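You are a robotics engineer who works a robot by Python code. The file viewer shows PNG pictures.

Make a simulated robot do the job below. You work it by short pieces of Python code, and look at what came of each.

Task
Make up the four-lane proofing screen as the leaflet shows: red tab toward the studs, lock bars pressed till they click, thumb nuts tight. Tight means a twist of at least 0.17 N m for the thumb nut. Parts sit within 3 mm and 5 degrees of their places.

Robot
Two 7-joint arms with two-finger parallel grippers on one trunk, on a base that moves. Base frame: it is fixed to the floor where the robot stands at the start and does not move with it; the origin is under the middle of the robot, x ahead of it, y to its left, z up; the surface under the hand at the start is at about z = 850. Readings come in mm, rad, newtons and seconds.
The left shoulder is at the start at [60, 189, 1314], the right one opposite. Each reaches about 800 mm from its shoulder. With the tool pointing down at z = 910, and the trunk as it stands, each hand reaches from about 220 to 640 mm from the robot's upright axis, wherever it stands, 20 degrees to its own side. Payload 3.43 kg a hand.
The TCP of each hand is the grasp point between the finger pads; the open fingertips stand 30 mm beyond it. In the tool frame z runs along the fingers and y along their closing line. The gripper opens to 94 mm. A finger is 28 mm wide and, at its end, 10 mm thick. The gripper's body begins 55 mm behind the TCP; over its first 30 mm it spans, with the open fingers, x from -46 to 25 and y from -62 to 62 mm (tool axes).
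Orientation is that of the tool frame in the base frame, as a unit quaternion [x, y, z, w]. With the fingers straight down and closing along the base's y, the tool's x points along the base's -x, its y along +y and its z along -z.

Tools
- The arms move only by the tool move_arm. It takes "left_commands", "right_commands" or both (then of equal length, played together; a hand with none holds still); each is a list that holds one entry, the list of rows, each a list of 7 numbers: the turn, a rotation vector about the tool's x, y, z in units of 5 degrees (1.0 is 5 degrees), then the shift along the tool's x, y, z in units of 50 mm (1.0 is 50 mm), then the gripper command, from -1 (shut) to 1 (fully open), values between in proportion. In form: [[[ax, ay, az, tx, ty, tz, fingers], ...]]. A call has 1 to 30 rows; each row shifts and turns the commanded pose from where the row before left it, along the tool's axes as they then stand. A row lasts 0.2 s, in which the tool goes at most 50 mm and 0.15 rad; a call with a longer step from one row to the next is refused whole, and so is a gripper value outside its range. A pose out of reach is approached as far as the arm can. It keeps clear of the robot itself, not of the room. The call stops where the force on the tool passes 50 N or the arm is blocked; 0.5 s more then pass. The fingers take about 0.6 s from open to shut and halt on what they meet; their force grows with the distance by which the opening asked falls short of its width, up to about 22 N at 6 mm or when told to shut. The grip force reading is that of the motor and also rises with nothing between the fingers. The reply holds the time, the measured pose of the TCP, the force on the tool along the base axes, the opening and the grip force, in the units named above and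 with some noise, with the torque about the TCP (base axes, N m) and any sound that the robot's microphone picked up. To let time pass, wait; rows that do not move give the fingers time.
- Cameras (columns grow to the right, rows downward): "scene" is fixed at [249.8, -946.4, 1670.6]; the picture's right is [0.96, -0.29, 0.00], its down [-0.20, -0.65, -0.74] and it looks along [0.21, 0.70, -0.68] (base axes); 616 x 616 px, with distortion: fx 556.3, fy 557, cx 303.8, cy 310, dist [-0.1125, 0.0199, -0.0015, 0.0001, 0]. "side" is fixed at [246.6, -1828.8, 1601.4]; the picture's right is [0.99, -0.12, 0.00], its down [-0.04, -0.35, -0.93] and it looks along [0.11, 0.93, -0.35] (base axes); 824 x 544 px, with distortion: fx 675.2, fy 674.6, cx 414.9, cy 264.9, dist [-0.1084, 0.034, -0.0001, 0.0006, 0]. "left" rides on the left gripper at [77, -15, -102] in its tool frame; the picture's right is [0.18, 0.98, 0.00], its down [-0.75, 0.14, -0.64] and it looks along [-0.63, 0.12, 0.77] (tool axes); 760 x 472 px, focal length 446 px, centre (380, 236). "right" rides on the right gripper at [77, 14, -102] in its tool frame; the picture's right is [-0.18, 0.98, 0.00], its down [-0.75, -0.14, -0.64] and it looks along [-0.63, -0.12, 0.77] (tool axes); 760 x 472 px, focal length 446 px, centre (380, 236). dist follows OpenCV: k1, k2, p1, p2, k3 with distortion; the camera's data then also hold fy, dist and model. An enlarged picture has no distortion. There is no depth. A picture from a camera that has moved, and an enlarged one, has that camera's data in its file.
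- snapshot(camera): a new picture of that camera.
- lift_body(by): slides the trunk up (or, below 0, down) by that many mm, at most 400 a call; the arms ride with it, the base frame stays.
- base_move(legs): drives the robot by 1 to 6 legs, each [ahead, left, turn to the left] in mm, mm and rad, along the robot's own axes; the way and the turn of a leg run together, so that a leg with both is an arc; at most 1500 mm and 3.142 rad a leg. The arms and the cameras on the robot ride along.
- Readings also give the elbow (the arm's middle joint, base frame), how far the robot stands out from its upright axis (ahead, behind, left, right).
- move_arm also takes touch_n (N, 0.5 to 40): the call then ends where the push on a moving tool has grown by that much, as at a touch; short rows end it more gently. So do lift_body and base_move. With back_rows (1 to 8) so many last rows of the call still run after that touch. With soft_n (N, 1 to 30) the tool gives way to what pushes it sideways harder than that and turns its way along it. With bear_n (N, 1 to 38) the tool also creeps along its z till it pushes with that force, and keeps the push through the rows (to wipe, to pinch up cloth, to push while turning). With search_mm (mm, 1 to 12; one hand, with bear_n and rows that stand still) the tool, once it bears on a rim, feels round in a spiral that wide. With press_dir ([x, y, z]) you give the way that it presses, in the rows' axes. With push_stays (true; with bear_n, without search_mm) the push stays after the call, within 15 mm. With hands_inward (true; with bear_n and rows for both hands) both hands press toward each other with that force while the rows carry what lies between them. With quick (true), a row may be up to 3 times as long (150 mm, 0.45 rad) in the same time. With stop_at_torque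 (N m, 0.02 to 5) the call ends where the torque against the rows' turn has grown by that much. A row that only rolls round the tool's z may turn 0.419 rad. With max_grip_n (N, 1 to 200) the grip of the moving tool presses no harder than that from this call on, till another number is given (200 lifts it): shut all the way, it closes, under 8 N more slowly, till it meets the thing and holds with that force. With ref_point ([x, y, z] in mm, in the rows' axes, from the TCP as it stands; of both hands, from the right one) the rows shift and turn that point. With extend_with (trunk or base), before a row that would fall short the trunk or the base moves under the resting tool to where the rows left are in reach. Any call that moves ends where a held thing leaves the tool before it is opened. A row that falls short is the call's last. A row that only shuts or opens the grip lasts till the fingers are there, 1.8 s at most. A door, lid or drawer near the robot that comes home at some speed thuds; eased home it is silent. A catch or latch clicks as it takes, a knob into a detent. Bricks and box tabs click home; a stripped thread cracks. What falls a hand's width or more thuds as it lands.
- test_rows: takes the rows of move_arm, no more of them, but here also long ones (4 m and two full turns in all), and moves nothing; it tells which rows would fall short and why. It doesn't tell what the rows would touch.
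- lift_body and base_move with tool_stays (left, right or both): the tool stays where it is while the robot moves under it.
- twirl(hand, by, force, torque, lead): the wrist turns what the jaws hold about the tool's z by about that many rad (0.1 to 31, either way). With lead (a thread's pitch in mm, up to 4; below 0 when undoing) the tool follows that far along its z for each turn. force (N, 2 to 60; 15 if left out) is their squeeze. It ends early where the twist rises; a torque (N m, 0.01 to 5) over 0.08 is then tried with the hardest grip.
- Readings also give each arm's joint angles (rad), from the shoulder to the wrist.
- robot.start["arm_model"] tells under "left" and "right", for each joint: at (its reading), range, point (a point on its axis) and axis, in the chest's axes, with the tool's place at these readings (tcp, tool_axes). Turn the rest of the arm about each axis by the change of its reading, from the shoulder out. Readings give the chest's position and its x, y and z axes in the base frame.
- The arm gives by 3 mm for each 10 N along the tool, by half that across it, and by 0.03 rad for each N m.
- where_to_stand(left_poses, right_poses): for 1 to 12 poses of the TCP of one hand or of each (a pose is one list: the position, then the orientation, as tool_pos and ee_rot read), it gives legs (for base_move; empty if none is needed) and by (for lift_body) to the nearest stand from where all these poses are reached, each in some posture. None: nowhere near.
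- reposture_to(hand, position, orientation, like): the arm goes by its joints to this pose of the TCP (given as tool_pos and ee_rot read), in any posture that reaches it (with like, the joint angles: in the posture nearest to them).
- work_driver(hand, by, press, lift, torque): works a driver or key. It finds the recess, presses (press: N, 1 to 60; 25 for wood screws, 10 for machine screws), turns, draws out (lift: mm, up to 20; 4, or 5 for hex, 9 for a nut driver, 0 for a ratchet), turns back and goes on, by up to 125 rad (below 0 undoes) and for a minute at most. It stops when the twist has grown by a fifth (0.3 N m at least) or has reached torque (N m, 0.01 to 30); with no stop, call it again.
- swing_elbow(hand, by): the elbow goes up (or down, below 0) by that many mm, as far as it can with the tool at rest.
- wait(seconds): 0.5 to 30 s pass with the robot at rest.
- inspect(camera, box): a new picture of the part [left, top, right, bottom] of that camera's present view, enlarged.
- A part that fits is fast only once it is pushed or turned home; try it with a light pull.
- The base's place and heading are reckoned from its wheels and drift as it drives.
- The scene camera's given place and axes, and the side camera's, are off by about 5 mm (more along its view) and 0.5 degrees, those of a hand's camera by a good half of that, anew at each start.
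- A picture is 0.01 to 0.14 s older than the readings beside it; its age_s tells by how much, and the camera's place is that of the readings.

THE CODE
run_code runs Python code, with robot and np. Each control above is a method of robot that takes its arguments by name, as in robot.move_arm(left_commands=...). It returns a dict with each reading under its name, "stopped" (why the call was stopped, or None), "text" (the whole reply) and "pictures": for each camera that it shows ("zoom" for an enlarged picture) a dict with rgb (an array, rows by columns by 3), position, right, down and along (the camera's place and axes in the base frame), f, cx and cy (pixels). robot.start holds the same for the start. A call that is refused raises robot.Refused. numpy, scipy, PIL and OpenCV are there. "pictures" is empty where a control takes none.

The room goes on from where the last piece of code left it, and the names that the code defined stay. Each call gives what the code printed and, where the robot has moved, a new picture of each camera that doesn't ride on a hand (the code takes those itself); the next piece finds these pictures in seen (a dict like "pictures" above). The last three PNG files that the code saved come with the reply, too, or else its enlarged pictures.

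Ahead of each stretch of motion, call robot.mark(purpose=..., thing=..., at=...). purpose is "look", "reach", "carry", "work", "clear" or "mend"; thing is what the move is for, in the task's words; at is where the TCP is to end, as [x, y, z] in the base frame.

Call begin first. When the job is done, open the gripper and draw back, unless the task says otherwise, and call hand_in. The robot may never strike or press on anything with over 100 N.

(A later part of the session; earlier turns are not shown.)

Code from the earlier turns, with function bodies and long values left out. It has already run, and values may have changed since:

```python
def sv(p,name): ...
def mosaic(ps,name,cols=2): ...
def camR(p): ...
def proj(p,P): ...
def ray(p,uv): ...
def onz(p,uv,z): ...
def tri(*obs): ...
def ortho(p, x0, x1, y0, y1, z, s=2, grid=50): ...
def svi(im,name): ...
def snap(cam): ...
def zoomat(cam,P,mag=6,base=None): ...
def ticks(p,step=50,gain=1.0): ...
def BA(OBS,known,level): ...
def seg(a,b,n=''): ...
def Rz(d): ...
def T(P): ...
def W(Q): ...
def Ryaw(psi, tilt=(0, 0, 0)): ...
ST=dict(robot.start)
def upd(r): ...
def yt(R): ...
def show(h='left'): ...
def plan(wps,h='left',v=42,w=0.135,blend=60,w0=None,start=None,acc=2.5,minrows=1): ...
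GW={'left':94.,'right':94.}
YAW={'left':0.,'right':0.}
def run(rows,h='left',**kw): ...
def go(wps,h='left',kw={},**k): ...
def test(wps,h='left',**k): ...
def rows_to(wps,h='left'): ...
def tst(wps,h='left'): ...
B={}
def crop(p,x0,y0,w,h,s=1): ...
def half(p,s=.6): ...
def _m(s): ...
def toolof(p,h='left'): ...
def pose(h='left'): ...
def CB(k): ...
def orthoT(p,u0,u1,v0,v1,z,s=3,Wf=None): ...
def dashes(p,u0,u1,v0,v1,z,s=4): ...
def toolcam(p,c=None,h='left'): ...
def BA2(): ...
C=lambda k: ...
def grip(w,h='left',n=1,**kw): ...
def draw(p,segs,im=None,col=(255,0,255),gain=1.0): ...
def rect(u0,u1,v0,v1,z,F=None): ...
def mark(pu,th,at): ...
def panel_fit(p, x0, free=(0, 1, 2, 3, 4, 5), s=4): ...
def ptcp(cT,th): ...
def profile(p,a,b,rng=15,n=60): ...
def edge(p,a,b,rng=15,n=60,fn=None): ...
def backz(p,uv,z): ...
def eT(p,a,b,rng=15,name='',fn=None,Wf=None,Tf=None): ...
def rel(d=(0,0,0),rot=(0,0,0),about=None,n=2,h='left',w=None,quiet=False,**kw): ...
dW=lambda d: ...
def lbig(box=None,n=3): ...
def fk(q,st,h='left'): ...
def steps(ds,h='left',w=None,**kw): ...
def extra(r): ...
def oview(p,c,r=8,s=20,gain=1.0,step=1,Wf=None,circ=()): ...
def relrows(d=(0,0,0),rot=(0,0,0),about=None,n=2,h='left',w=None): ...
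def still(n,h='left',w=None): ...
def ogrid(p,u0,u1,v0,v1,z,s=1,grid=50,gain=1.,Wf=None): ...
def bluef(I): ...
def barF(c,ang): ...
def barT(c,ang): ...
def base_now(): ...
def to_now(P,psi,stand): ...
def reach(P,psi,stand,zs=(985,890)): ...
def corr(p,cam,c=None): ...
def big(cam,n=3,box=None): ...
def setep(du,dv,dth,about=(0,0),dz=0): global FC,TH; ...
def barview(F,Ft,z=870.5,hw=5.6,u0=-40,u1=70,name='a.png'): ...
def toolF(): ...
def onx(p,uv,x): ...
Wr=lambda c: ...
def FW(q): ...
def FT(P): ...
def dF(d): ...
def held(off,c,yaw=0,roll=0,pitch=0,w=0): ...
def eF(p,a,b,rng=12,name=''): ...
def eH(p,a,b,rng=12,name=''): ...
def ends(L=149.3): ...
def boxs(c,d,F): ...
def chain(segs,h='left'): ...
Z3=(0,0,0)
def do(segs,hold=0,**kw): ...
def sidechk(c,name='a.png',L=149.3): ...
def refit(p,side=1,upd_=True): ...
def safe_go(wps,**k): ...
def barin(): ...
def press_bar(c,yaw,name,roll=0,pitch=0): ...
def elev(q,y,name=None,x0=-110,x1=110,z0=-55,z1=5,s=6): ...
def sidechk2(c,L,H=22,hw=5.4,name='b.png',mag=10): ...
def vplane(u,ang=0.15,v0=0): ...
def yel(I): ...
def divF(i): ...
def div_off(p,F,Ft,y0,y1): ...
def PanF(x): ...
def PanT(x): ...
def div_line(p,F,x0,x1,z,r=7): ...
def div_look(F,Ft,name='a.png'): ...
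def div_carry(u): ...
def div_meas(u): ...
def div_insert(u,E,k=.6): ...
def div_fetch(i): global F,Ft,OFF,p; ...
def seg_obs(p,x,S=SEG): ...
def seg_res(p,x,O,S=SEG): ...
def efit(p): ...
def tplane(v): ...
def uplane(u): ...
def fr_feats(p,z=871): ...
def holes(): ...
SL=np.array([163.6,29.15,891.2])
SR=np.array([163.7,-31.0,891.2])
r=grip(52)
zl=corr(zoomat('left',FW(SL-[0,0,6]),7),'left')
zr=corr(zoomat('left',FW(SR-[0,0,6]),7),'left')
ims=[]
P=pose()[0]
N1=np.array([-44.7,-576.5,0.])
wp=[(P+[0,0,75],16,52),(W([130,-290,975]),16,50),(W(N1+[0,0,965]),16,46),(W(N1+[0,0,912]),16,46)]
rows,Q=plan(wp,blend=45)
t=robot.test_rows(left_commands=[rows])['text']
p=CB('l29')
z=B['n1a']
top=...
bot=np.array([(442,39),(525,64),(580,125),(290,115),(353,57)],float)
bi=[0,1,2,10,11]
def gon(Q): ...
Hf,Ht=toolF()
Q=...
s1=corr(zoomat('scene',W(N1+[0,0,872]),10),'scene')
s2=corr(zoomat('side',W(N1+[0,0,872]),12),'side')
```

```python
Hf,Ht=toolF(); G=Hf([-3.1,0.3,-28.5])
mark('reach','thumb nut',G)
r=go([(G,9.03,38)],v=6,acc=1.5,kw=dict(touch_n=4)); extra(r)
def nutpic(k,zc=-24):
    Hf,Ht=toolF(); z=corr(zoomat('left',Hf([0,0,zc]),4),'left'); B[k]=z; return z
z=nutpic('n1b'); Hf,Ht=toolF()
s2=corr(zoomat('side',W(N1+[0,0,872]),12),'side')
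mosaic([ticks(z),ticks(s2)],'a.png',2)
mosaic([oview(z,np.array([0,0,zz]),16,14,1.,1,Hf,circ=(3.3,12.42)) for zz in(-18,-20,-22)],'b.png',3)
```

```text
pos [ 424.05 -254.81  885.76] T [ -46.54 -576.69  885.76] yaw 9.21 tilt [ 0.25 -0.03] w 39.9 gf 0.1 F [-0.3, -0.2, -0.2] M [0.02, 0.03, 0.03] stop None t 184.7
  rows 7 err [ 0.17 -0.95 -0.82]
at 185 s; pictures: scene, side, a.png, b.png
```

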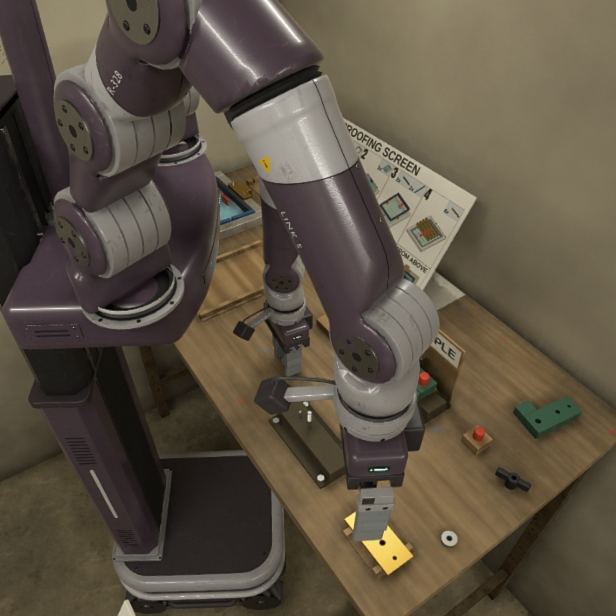

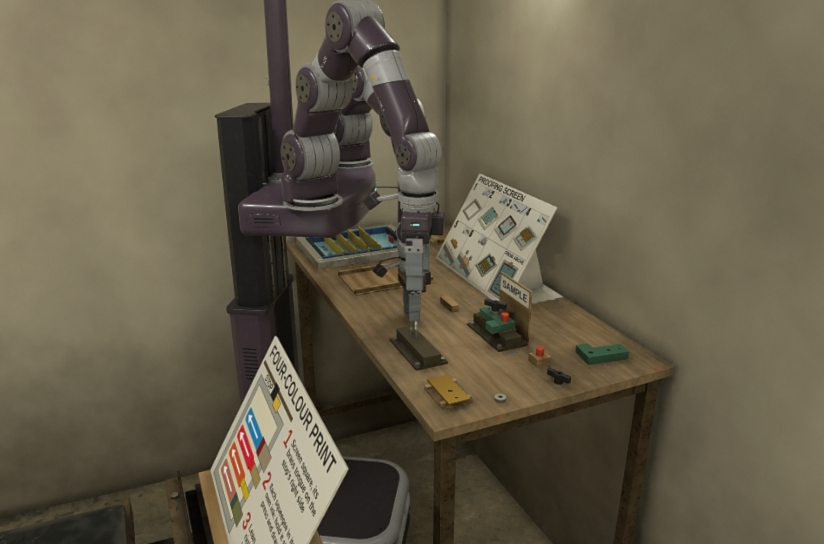

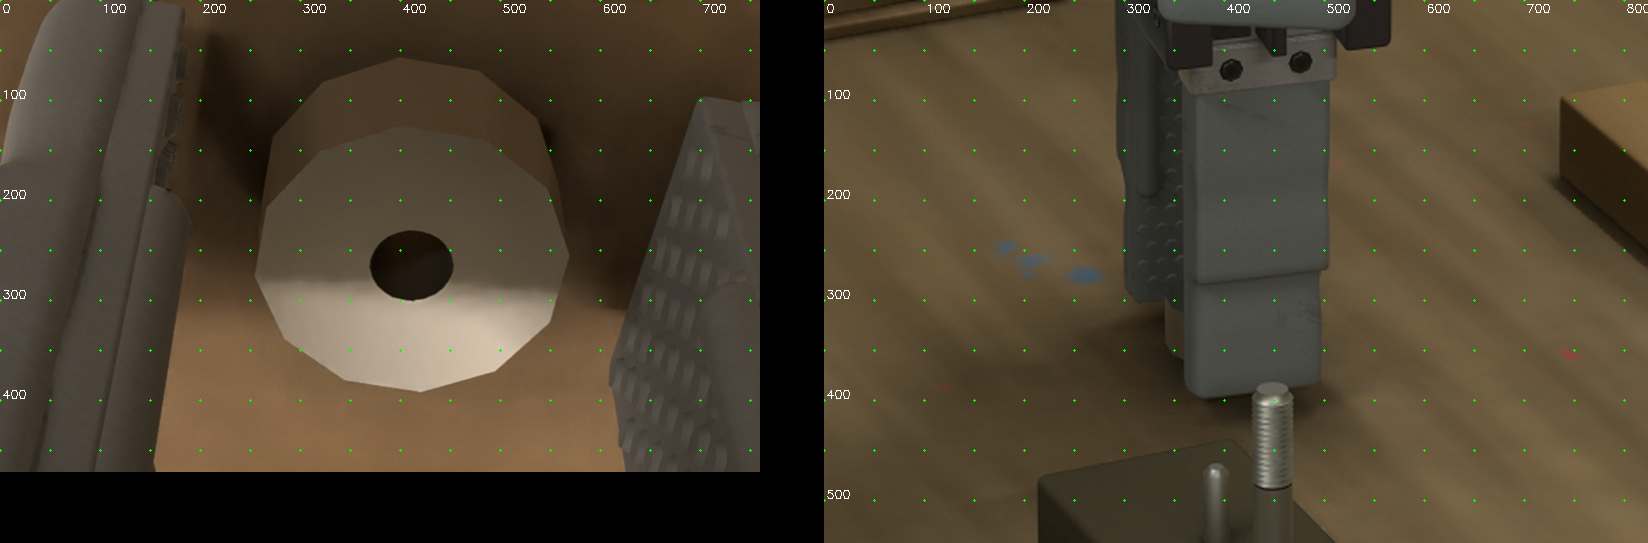

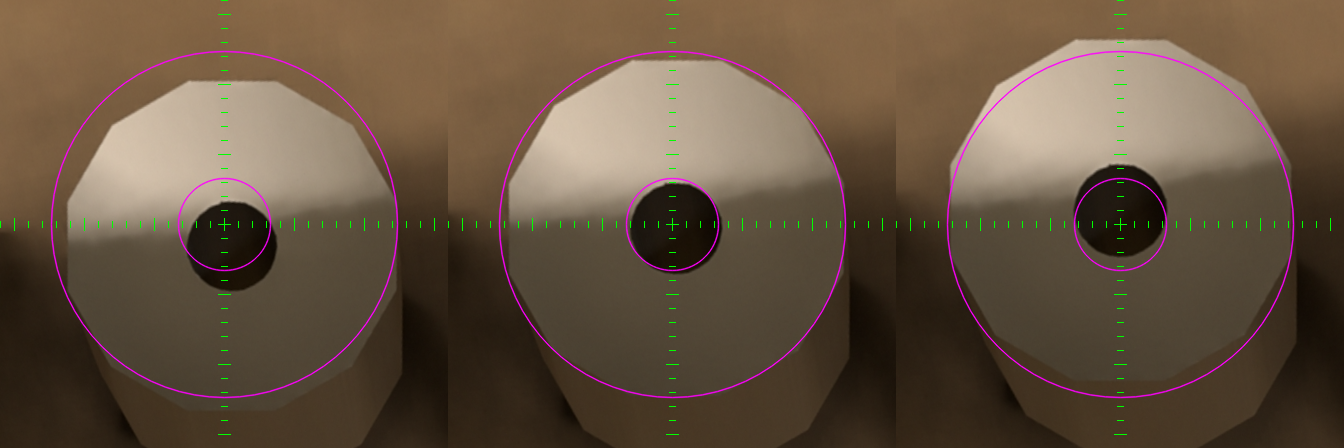

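```python
r=grip(0); extra(r)
z=nutpic('n1c'); Hf,Ht=toolF()
mosaic([oview(z,np.array([0,0,zz]),16,14,1.3,1,Hf,circ=(3.3,12.42)) for zz in(-19.5,-20.7,-31.7)]+[z['rgb'][:448,150:598]],'b.png',4)
```

```text
pos [ 424.08 -254.59  885.34] T [ -46.44 -576.49  885.34] yaw 9.21 tilt [0.31 0.  ] w 24.0 gf 22.0 F [0.5, 0.6, 0.1] M [0.02, -0.03, 0.01] stop None t 185.3
  >> left_mean force: [0.33, -0.2, 0.05]
  >> right_mean force: [0.26, 0.0, 0.0]
at 185 s; pictures: scene, side, b.png
```

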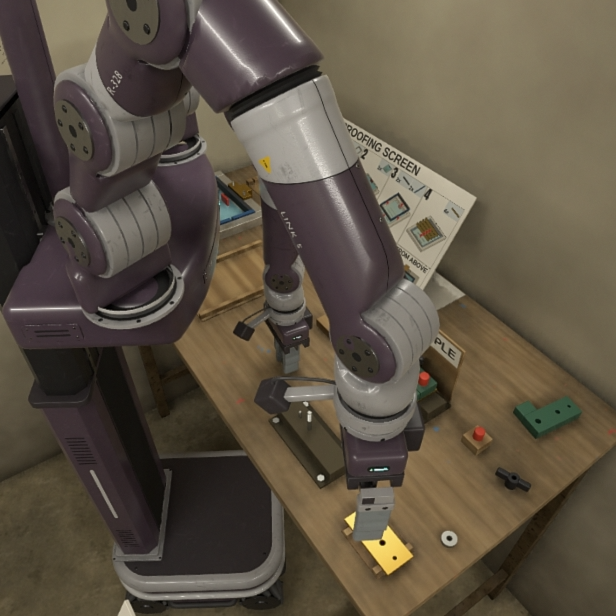

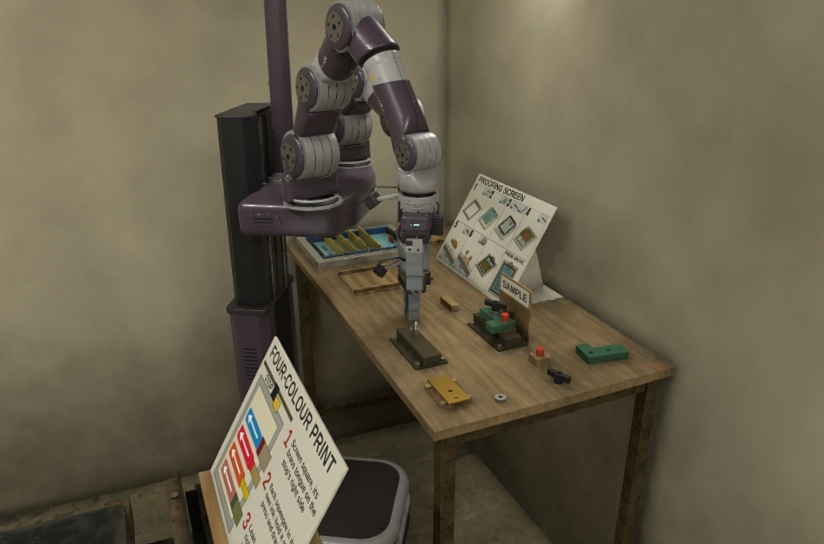

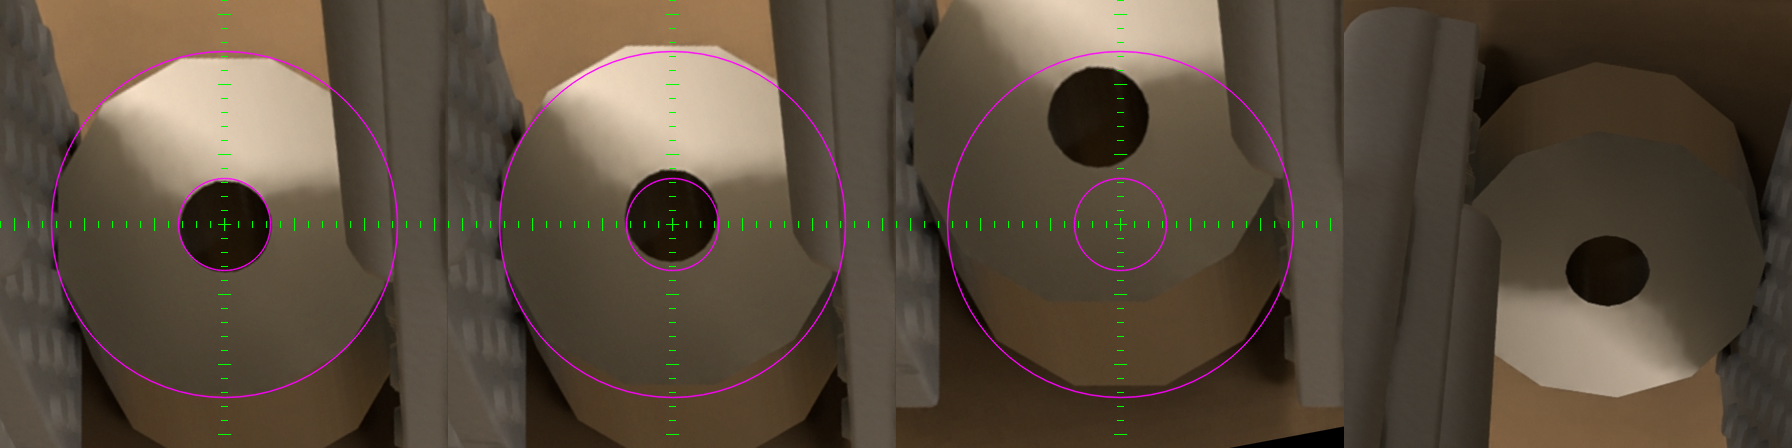

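```python
NO=np.array([0.3,0,-36.2]); P=pose()[0]
mark('carry','thumb nut',FW(SR+[0,0,34]))
wp=[(P+[0,0,80],12,0),(W([120,-300,975]),35,0),(FW(SR+[0,0,90]),60,0),(FW(SR+[0,0,36.2+24]),60,0)]
safe_go(wp,blend=45)
B['l30']=big('left',3,[0,0,760,315]); sv(half(CB('l30'),.65),'a.png')
Hf,Ht=toolF()
zl=corr(zoomat('left',FW(SL-[0,0,6]),7),'left'); zr=corr(zoomat('left',FW(SR-[0,0,6]),7),'left'); z=nutpic('n1e')
mosaic([oview(zl,SL,8,28,1.,1,FW,circ=(2,)),oview(zr,SR,8,28,1.,1,FW,circ=(2,)),oview(z,np.array([0,0,-20.2]),16,14,1.3,1,Hf,circ=(3.3,12.42))],'b.png',3)
print(FT(Hf(NO)),ST['left_joint angles'])
```

```text
pos [468.86 326.33 948.23] T [165.75 -33.86 948.23] yaw 59.99 tilt [-0.16 -0.09] w 24.0 gf 21.4 F [0.5, -0.1, -0.5] M [0.0, -0.01, -0.01] stop None t 190.2
  rows 19 err [ 1.46 -0.5  -3.17]
[165.19 -31.82 912.03] [1.306, 0.674, 0.976, 1.114, 0.007, 0.382, -0.031]
at 190 s; pictures: scene, side, a.png, b.png
```

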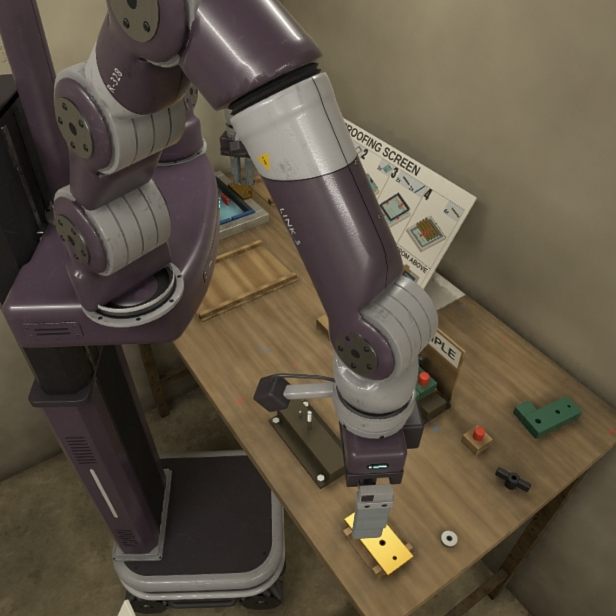

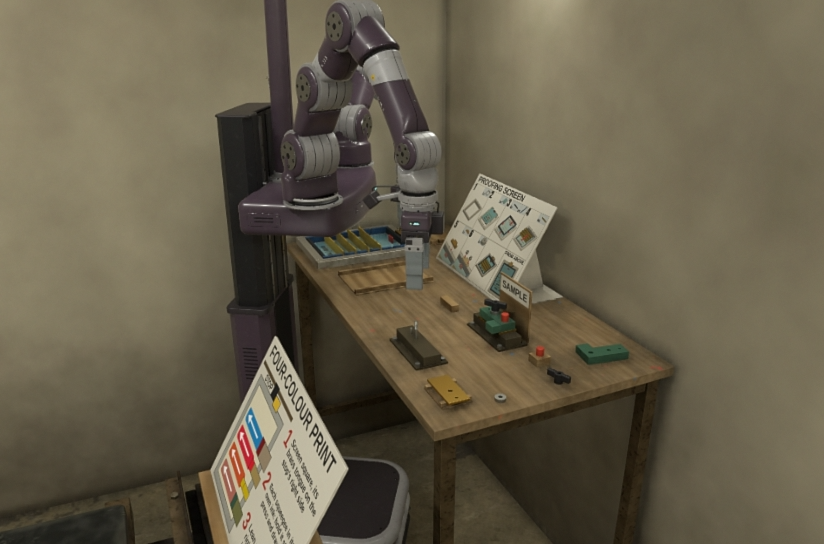

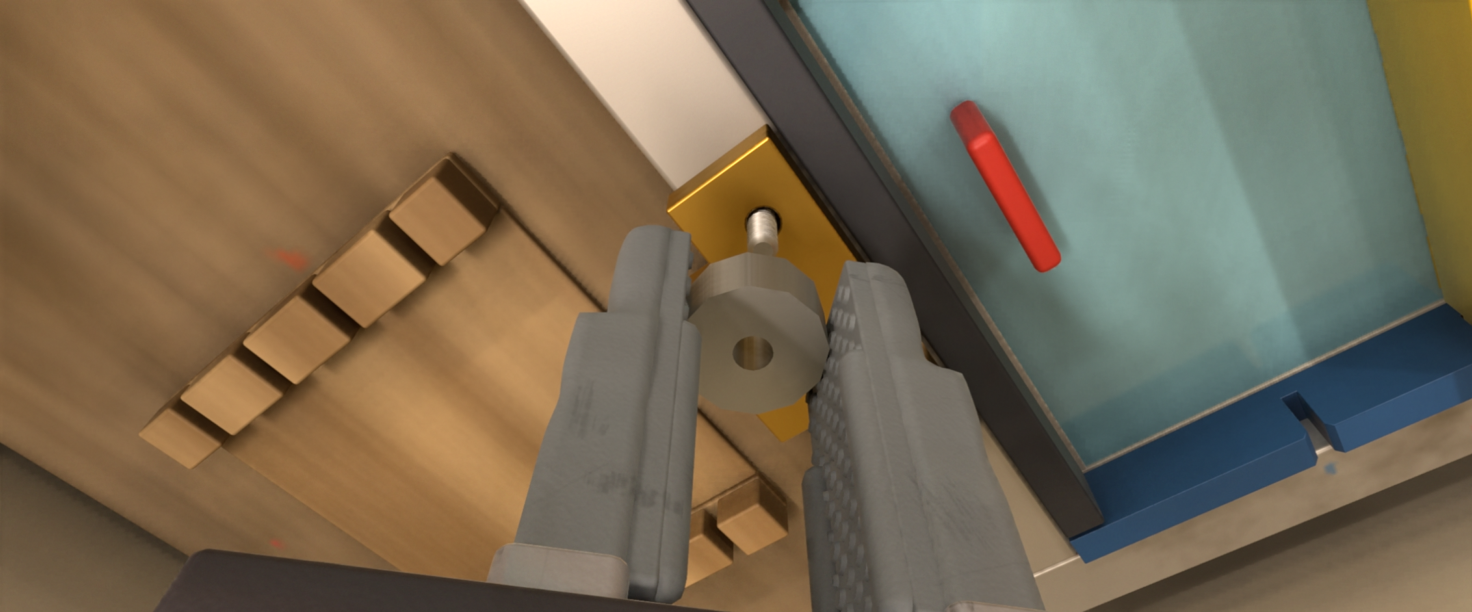

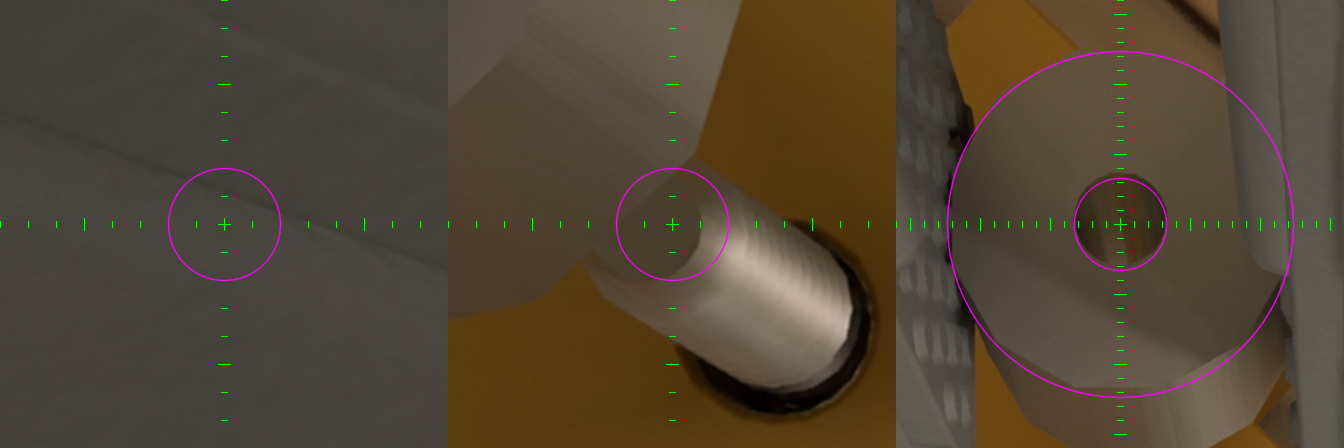

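```python
h28=half(CB('l28'),.65); h30=half(CB('l30'),.65)
PC=np.array([FT(onz(h28,uv,879.2)) for uv in((461,20),(467,214),(1141,143),(1064,309))]); print(PC)
for zz in (878,879.2,880.5):
    Q=np.array([FT(onz(h30,uv,zz)) for uv in((770,137),(669,211),(783,441))]); print(zz,(Q-PC[[0,1,3]])[:,:2].ravel())
p=CB('l30'); q=CB('l28')
mosaic([oview(x,c,6,25,1.3,1,FW) for x in(q,p) for c in (PC[0],PC[1],PC[3],SR-[0,0,12])],'a.png',4)
```

```text
[[152.34 -45.11 879.2 ]
 [177.47 -45.18 879.2 ]
 [152.42  42.55 879.2 ]
 [177.67  42.74 879.2 ]]
878 [ -0.16   1.74   0.15   1.83  15.68 -22.16]
879.2 [ -0.39   1.37  -0.25   1.47  15.17 -22.98]
880.5 [ -0.63   0.98  -0.69   1.07  14.6  -23.87]
at 190 s; pictures: a.png
```

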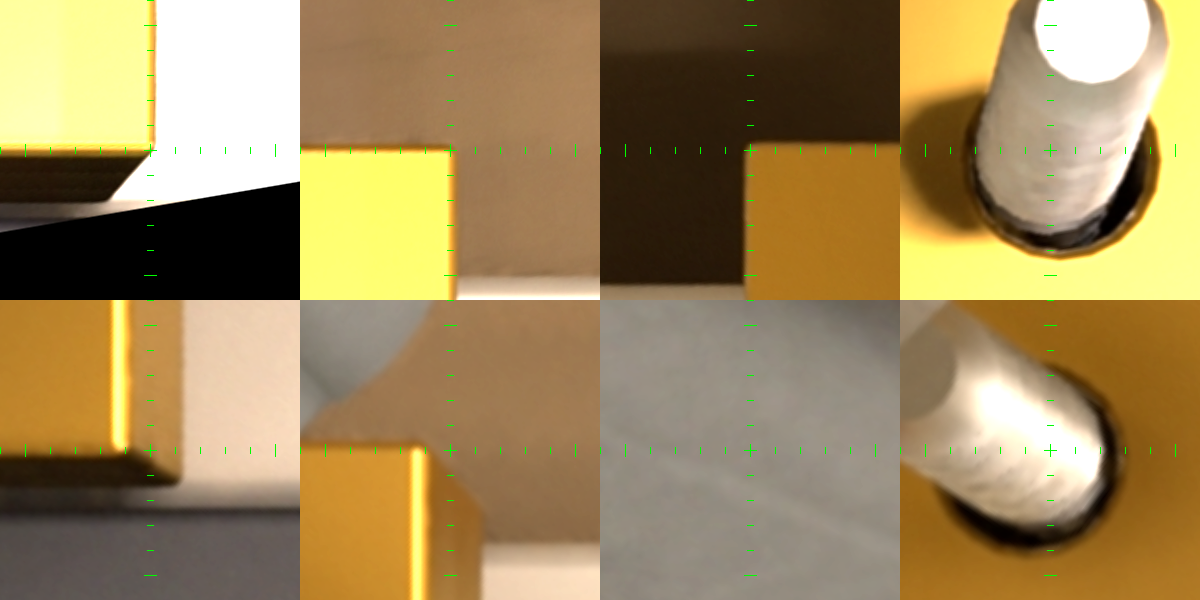

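```python
LC=FT(onz(h28,(880,369),879.2)); SE=FT(onz(h28,(1442,334),871.2)); print(LC,SE)
for dz in (-1.5,0,1.5):
    print(dz,(FT(onz(h30,(783,441),879.2+dz))-LC)[:2],(FT(onz(h30,(1035,577),871.2+dz))-SE)[:2])
mosaic([oview(x,c,6,25,1.3,1,FW) for x in(q,p) for c in (LC,SE-[4,0,0],SE-[16,0,0],np.array([175.4,-80,871.2]))],'a.png',4)
```

```text
[192.84  18.53 879.2 ] [175.64 109.6  871.2 ]
-1.5 [0.64 2.26] [-9.91  4.98]
0 [-0.01  1.24] [-10.29   3.2 ]
1.5 [-0.66  0.21] [-10.68   1.43]
at 190 s; pictures: a.png
```

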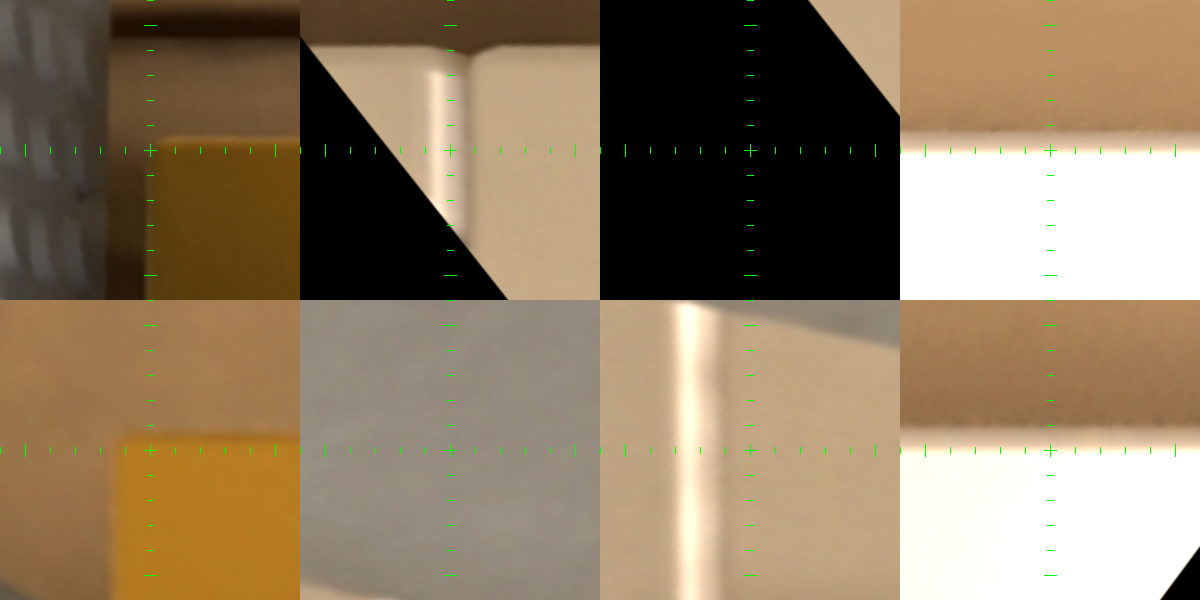

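```python
r=do([([-1.7,1.3,-12],Z3,Z3,2),([0,0,-4],Z3,Z3,2)])
Hf,Ht=toolF(); print('nut',FT(Hf(NO)))
B['l31']=big('left',3,[0,0,760,315]); p=CB('l31'); sv(half(p,.65),'a.png'); q=CB('l30')
mosaic([ogrid(x,100,240,-100,130,871.2,3.2,10,1.,FW) for x in (q,p)],'b.png',2)
```

```text
pos [466.72 327.8  931.81] T [164.14 -31.83 931.81] yaw 59.86 tilt [-0.31 -0.02] w 24.0 gf 22.4 F [0.5, 0.2, -0.6] M [0.03, 0.03, -0.01] stop None t 191.3
nut [163.51 -29.85 895.61]
at 191 s; pictures: scene, side, a.png, b.png
```

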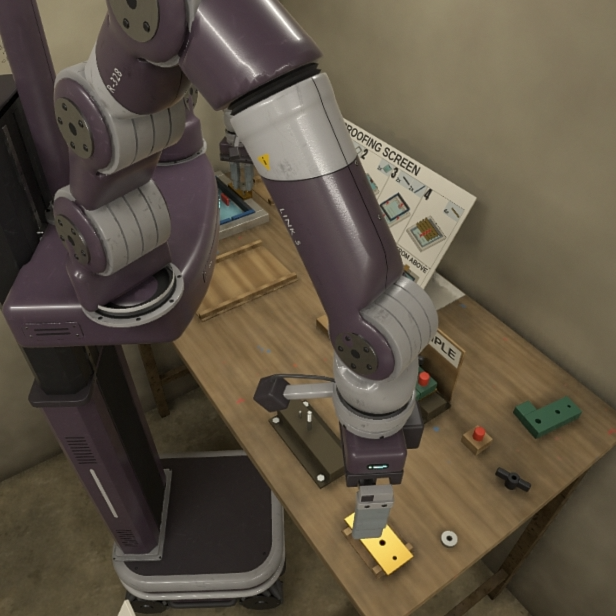

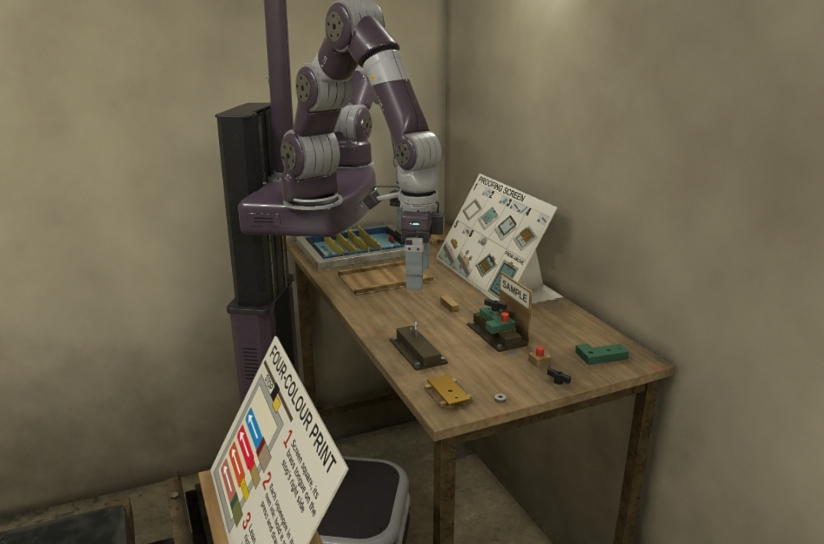

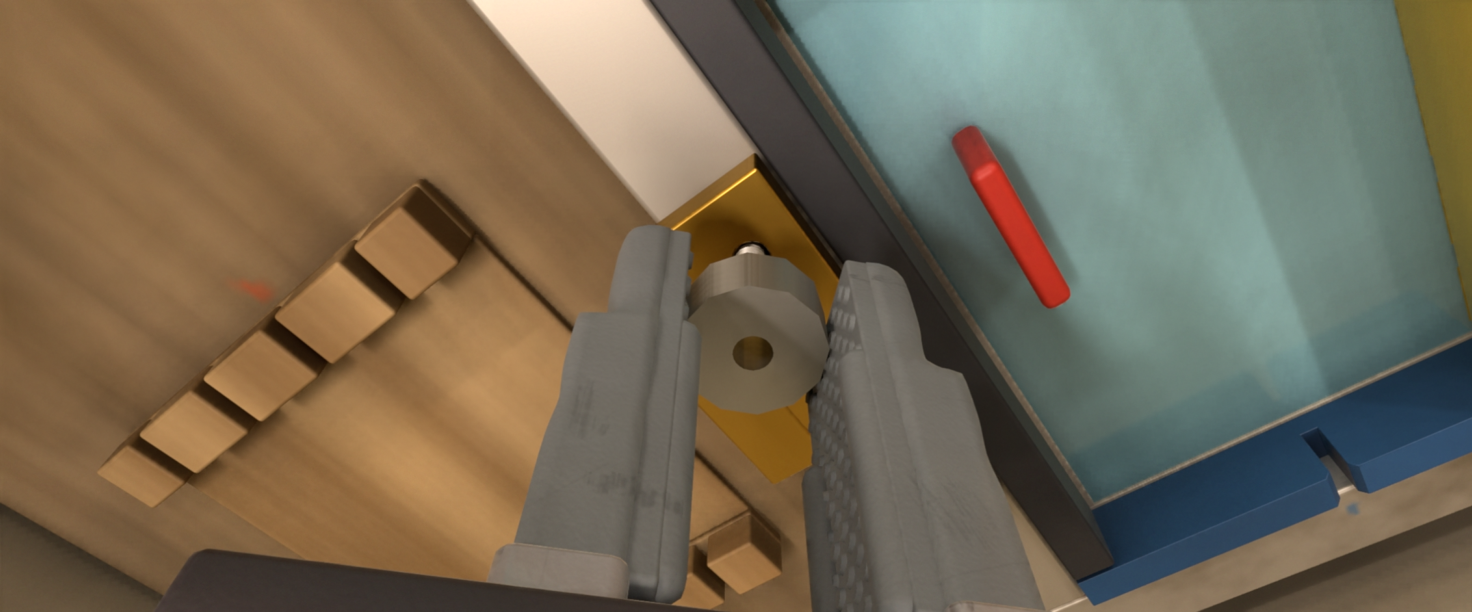

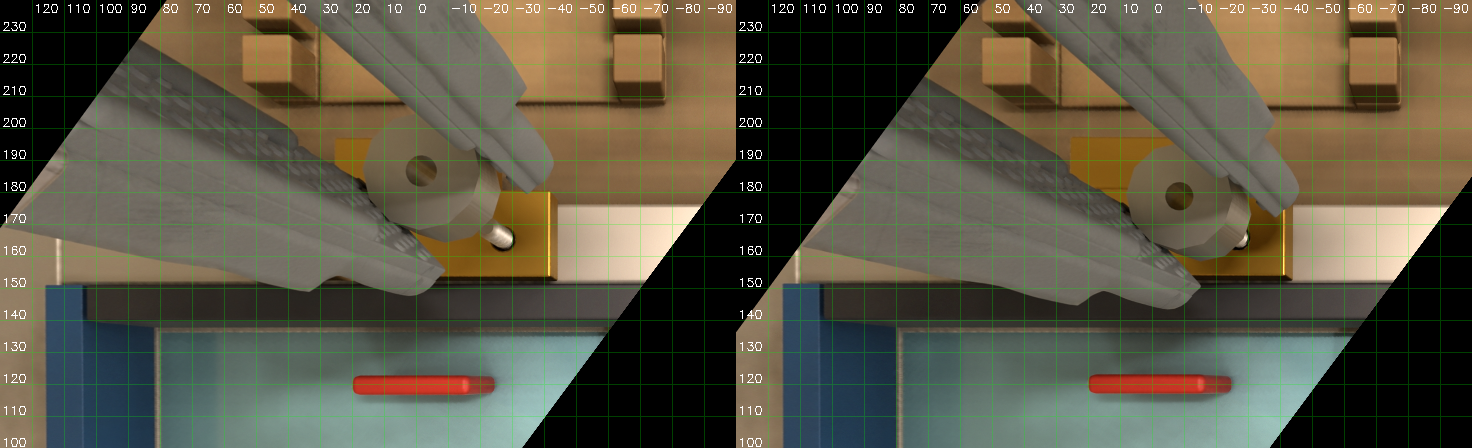

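```python
mosaic([oview(x,c+[0,0,.9],6,25,1.3,1,FW,circ=cc) for x in(q,p) for c,cc in ((PC[0],()),(LC,()),(SE-[20,0,0],()),(SR-[0,0,12],(3,)))],'a.png',4)
```

```text
at 191 s; pictures: a.png
```

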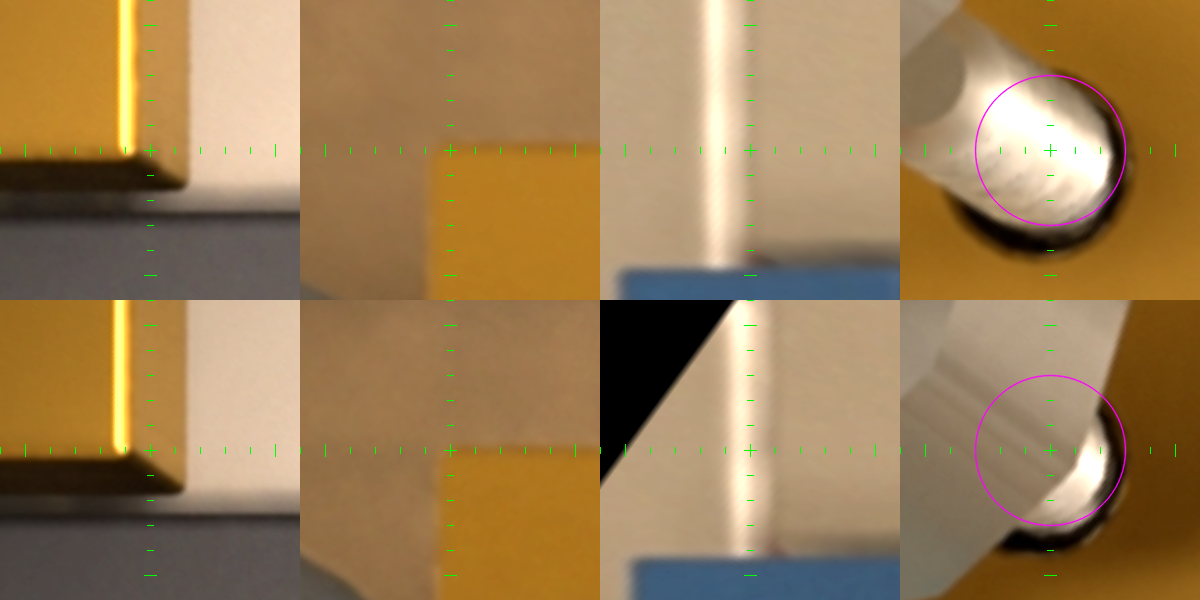

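```python
r=do([([0,0,-12],Z3,Z3,12)],touch_n=3)
Hf,Ht=toolF(); print('nut',FT(Hf(NO)))
q=CB('l31'); B['l32']=big('left',3,[0,0,760,315]); p=CB('l32'); sv(half(p,.65),'b.png')
mosaic([oview(x,c+[0,0,-.3],6,25,1.3,1,FW,circ=cc) for x in(q,p) for c,cc in ((PC[0],()),(LC,()),(SE-[24,0,0],()),(SR-[0,0,12],(3,)))],'a.png',4)
```

```text
pos [466.61 328.22 921.42] T [164.15 -31.4  921.42] yaw 59.92 tilt [-0.26  0.11] w 24.0 gf 22.1 F [-0.5, -1.6, -1.8] M [-0.01, 0.07, 0.0] stop stopped in row 12 (left hand): the force on the tool changed by as much as was asked; the commanded pose now lies on the row's line, as far along as the tool got t 194.5
  >> stopped in row 12 (left hand): the force on the tool changed by as much as was asked; the commanded pose now lies on the row's line, as far along as the tool got
nut [163.46 -29.37 885.22]
at 194 s; pictures: scene, side, b.png, a.png
```

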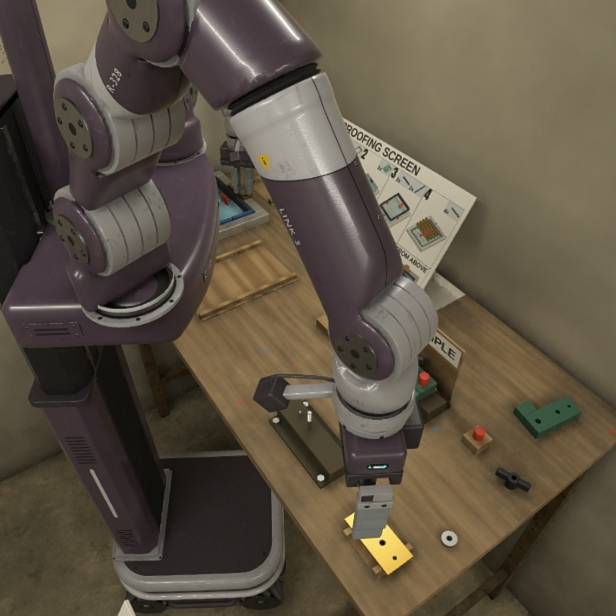

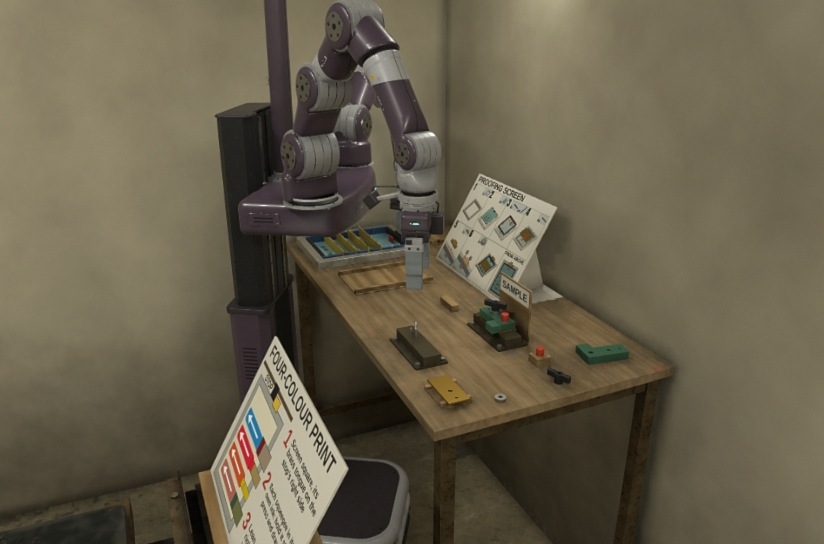

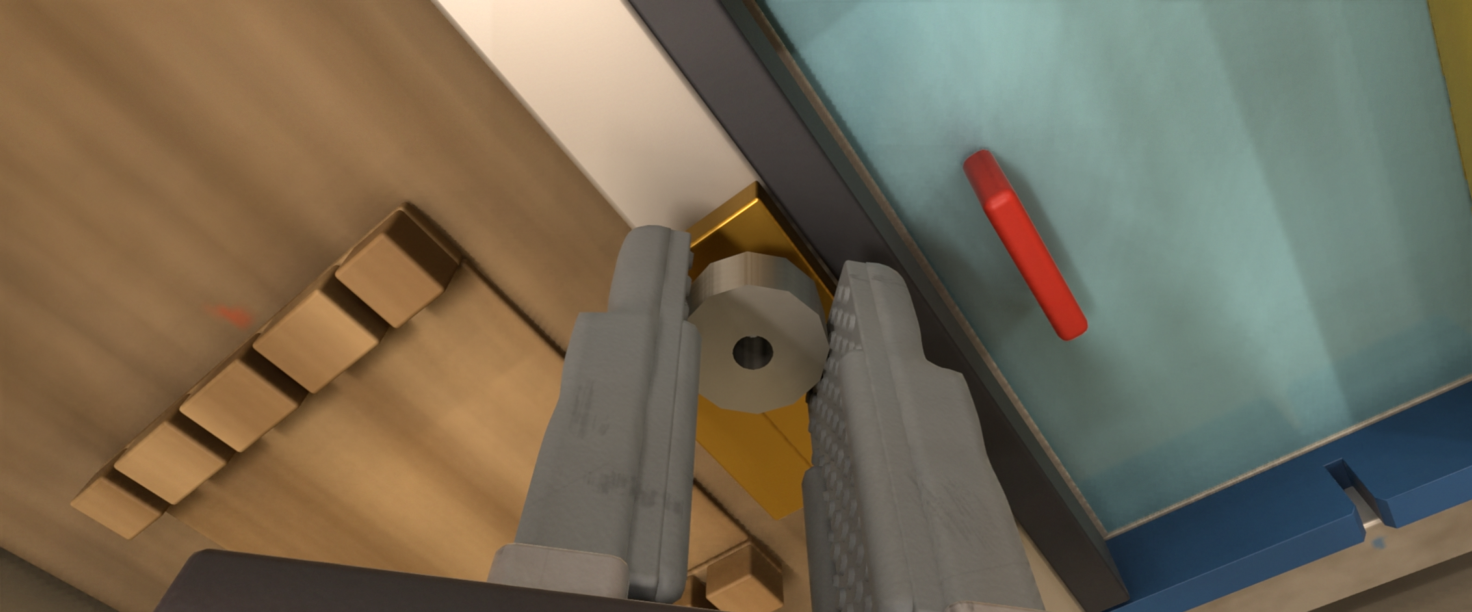

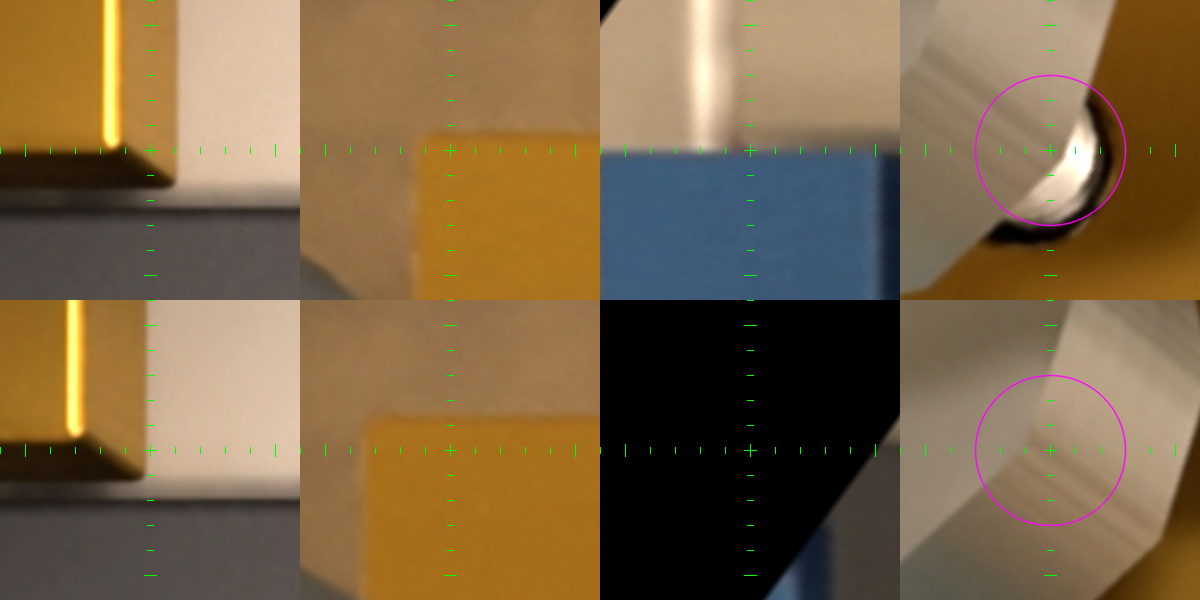

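```python
def tw(by,lead=1.0,torque=0.26,force=15):
    r=upd(robot.twirl(hand='left',by=by,force=force,torque=torque,lead=lead)); y,_=yt(pose()[1]); YAW['left']=y; GW['left']=ST['left_width']; show(); extra(r); print(ST['left_joint angles'],'F',FT(pose()[0])); return r
mark('work','thumb nut',pose()[0]-[0,0,5])
r=tw(12.6)
B['l33']=big('left',3,[0,0,760,315]); p=CB('l33'); sv(half(p,.65),'a.png')
```

```text
pos [467.01 326.65 917.58] T [164.08 -33.01 917.58] yaw 57.41 tilt [ 0.44 -0.62] w 38.3 gf 0.0 F [0.8, 0.5, -1.3] M [0.02, 0.02, 0.01] stop None t 224.0
  >> left_mean force: [0.56, -0.37, -0.33]
  >> right_mean force: [0.16, 0.28, -0.44]
  >> fingers rolled: 12.601
  >> strokes: 6
[1.312, 0.874, 0.737, 1.265, 0.028, 0.255, -0.101] F [163.27 -31.05 917.58]
at 224 s; pictures: scene, side, a.png
```

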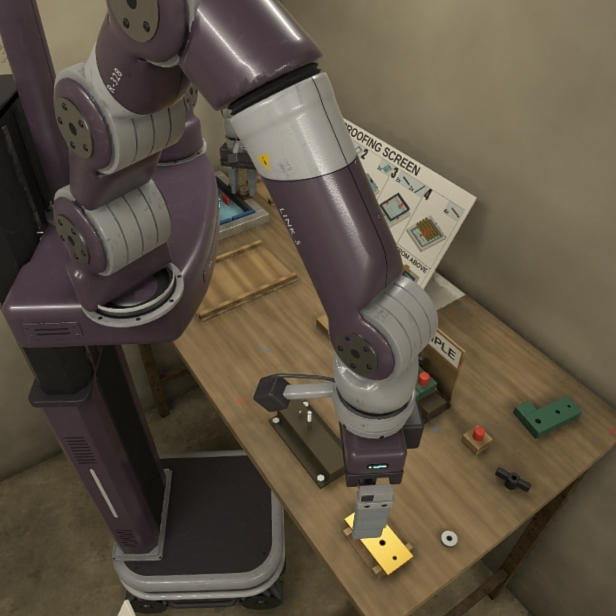

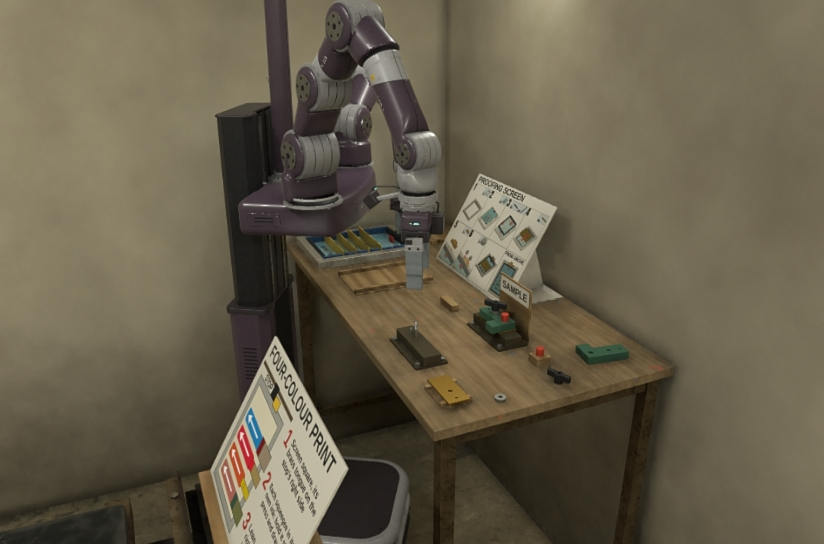

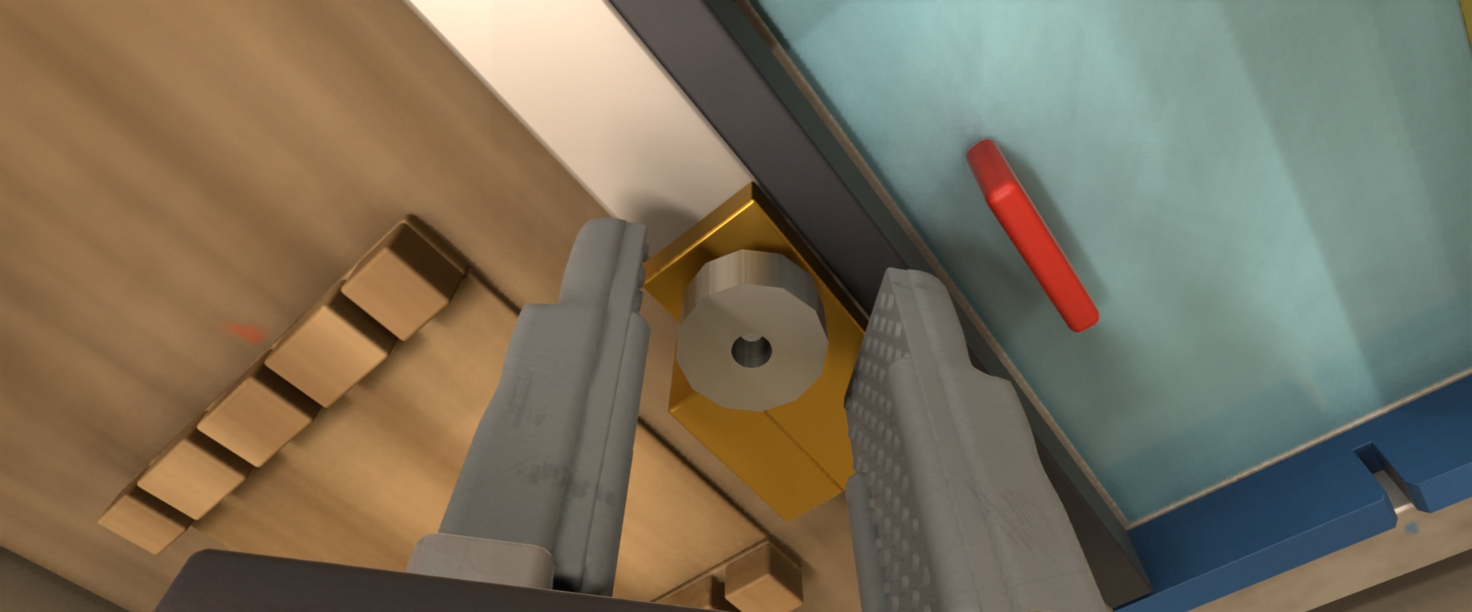

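```python
z=nutpic('n1f',-22); Hf,Ht=toolF(); zz=corr(zoomat('left',Hf([0,0,-21]),12),'left')
mosaic([oview(z,np.array([0,0,-20.5]),16,14,1.3,1,Hf,circ=(3.3,12.42)),oview(zz,np.array([0,0,-20.5]),8,28,1.5,1,Hf,circ=(3.25,))],'b.png',2)
mosaic([oview(p,c+[0,0,0],8,22,1.3,1,FW,circ=cc) for c,cc in ((PC[0],()),(PC[1],()),(LC,()),(np.array([175.4,-80,871.2]),()))],'a.png',4)
print(Ht(zz['position']))
```

```text
[-75.58 -16.12  98.28]
at 224 s; pictures: b.png, a.png
```

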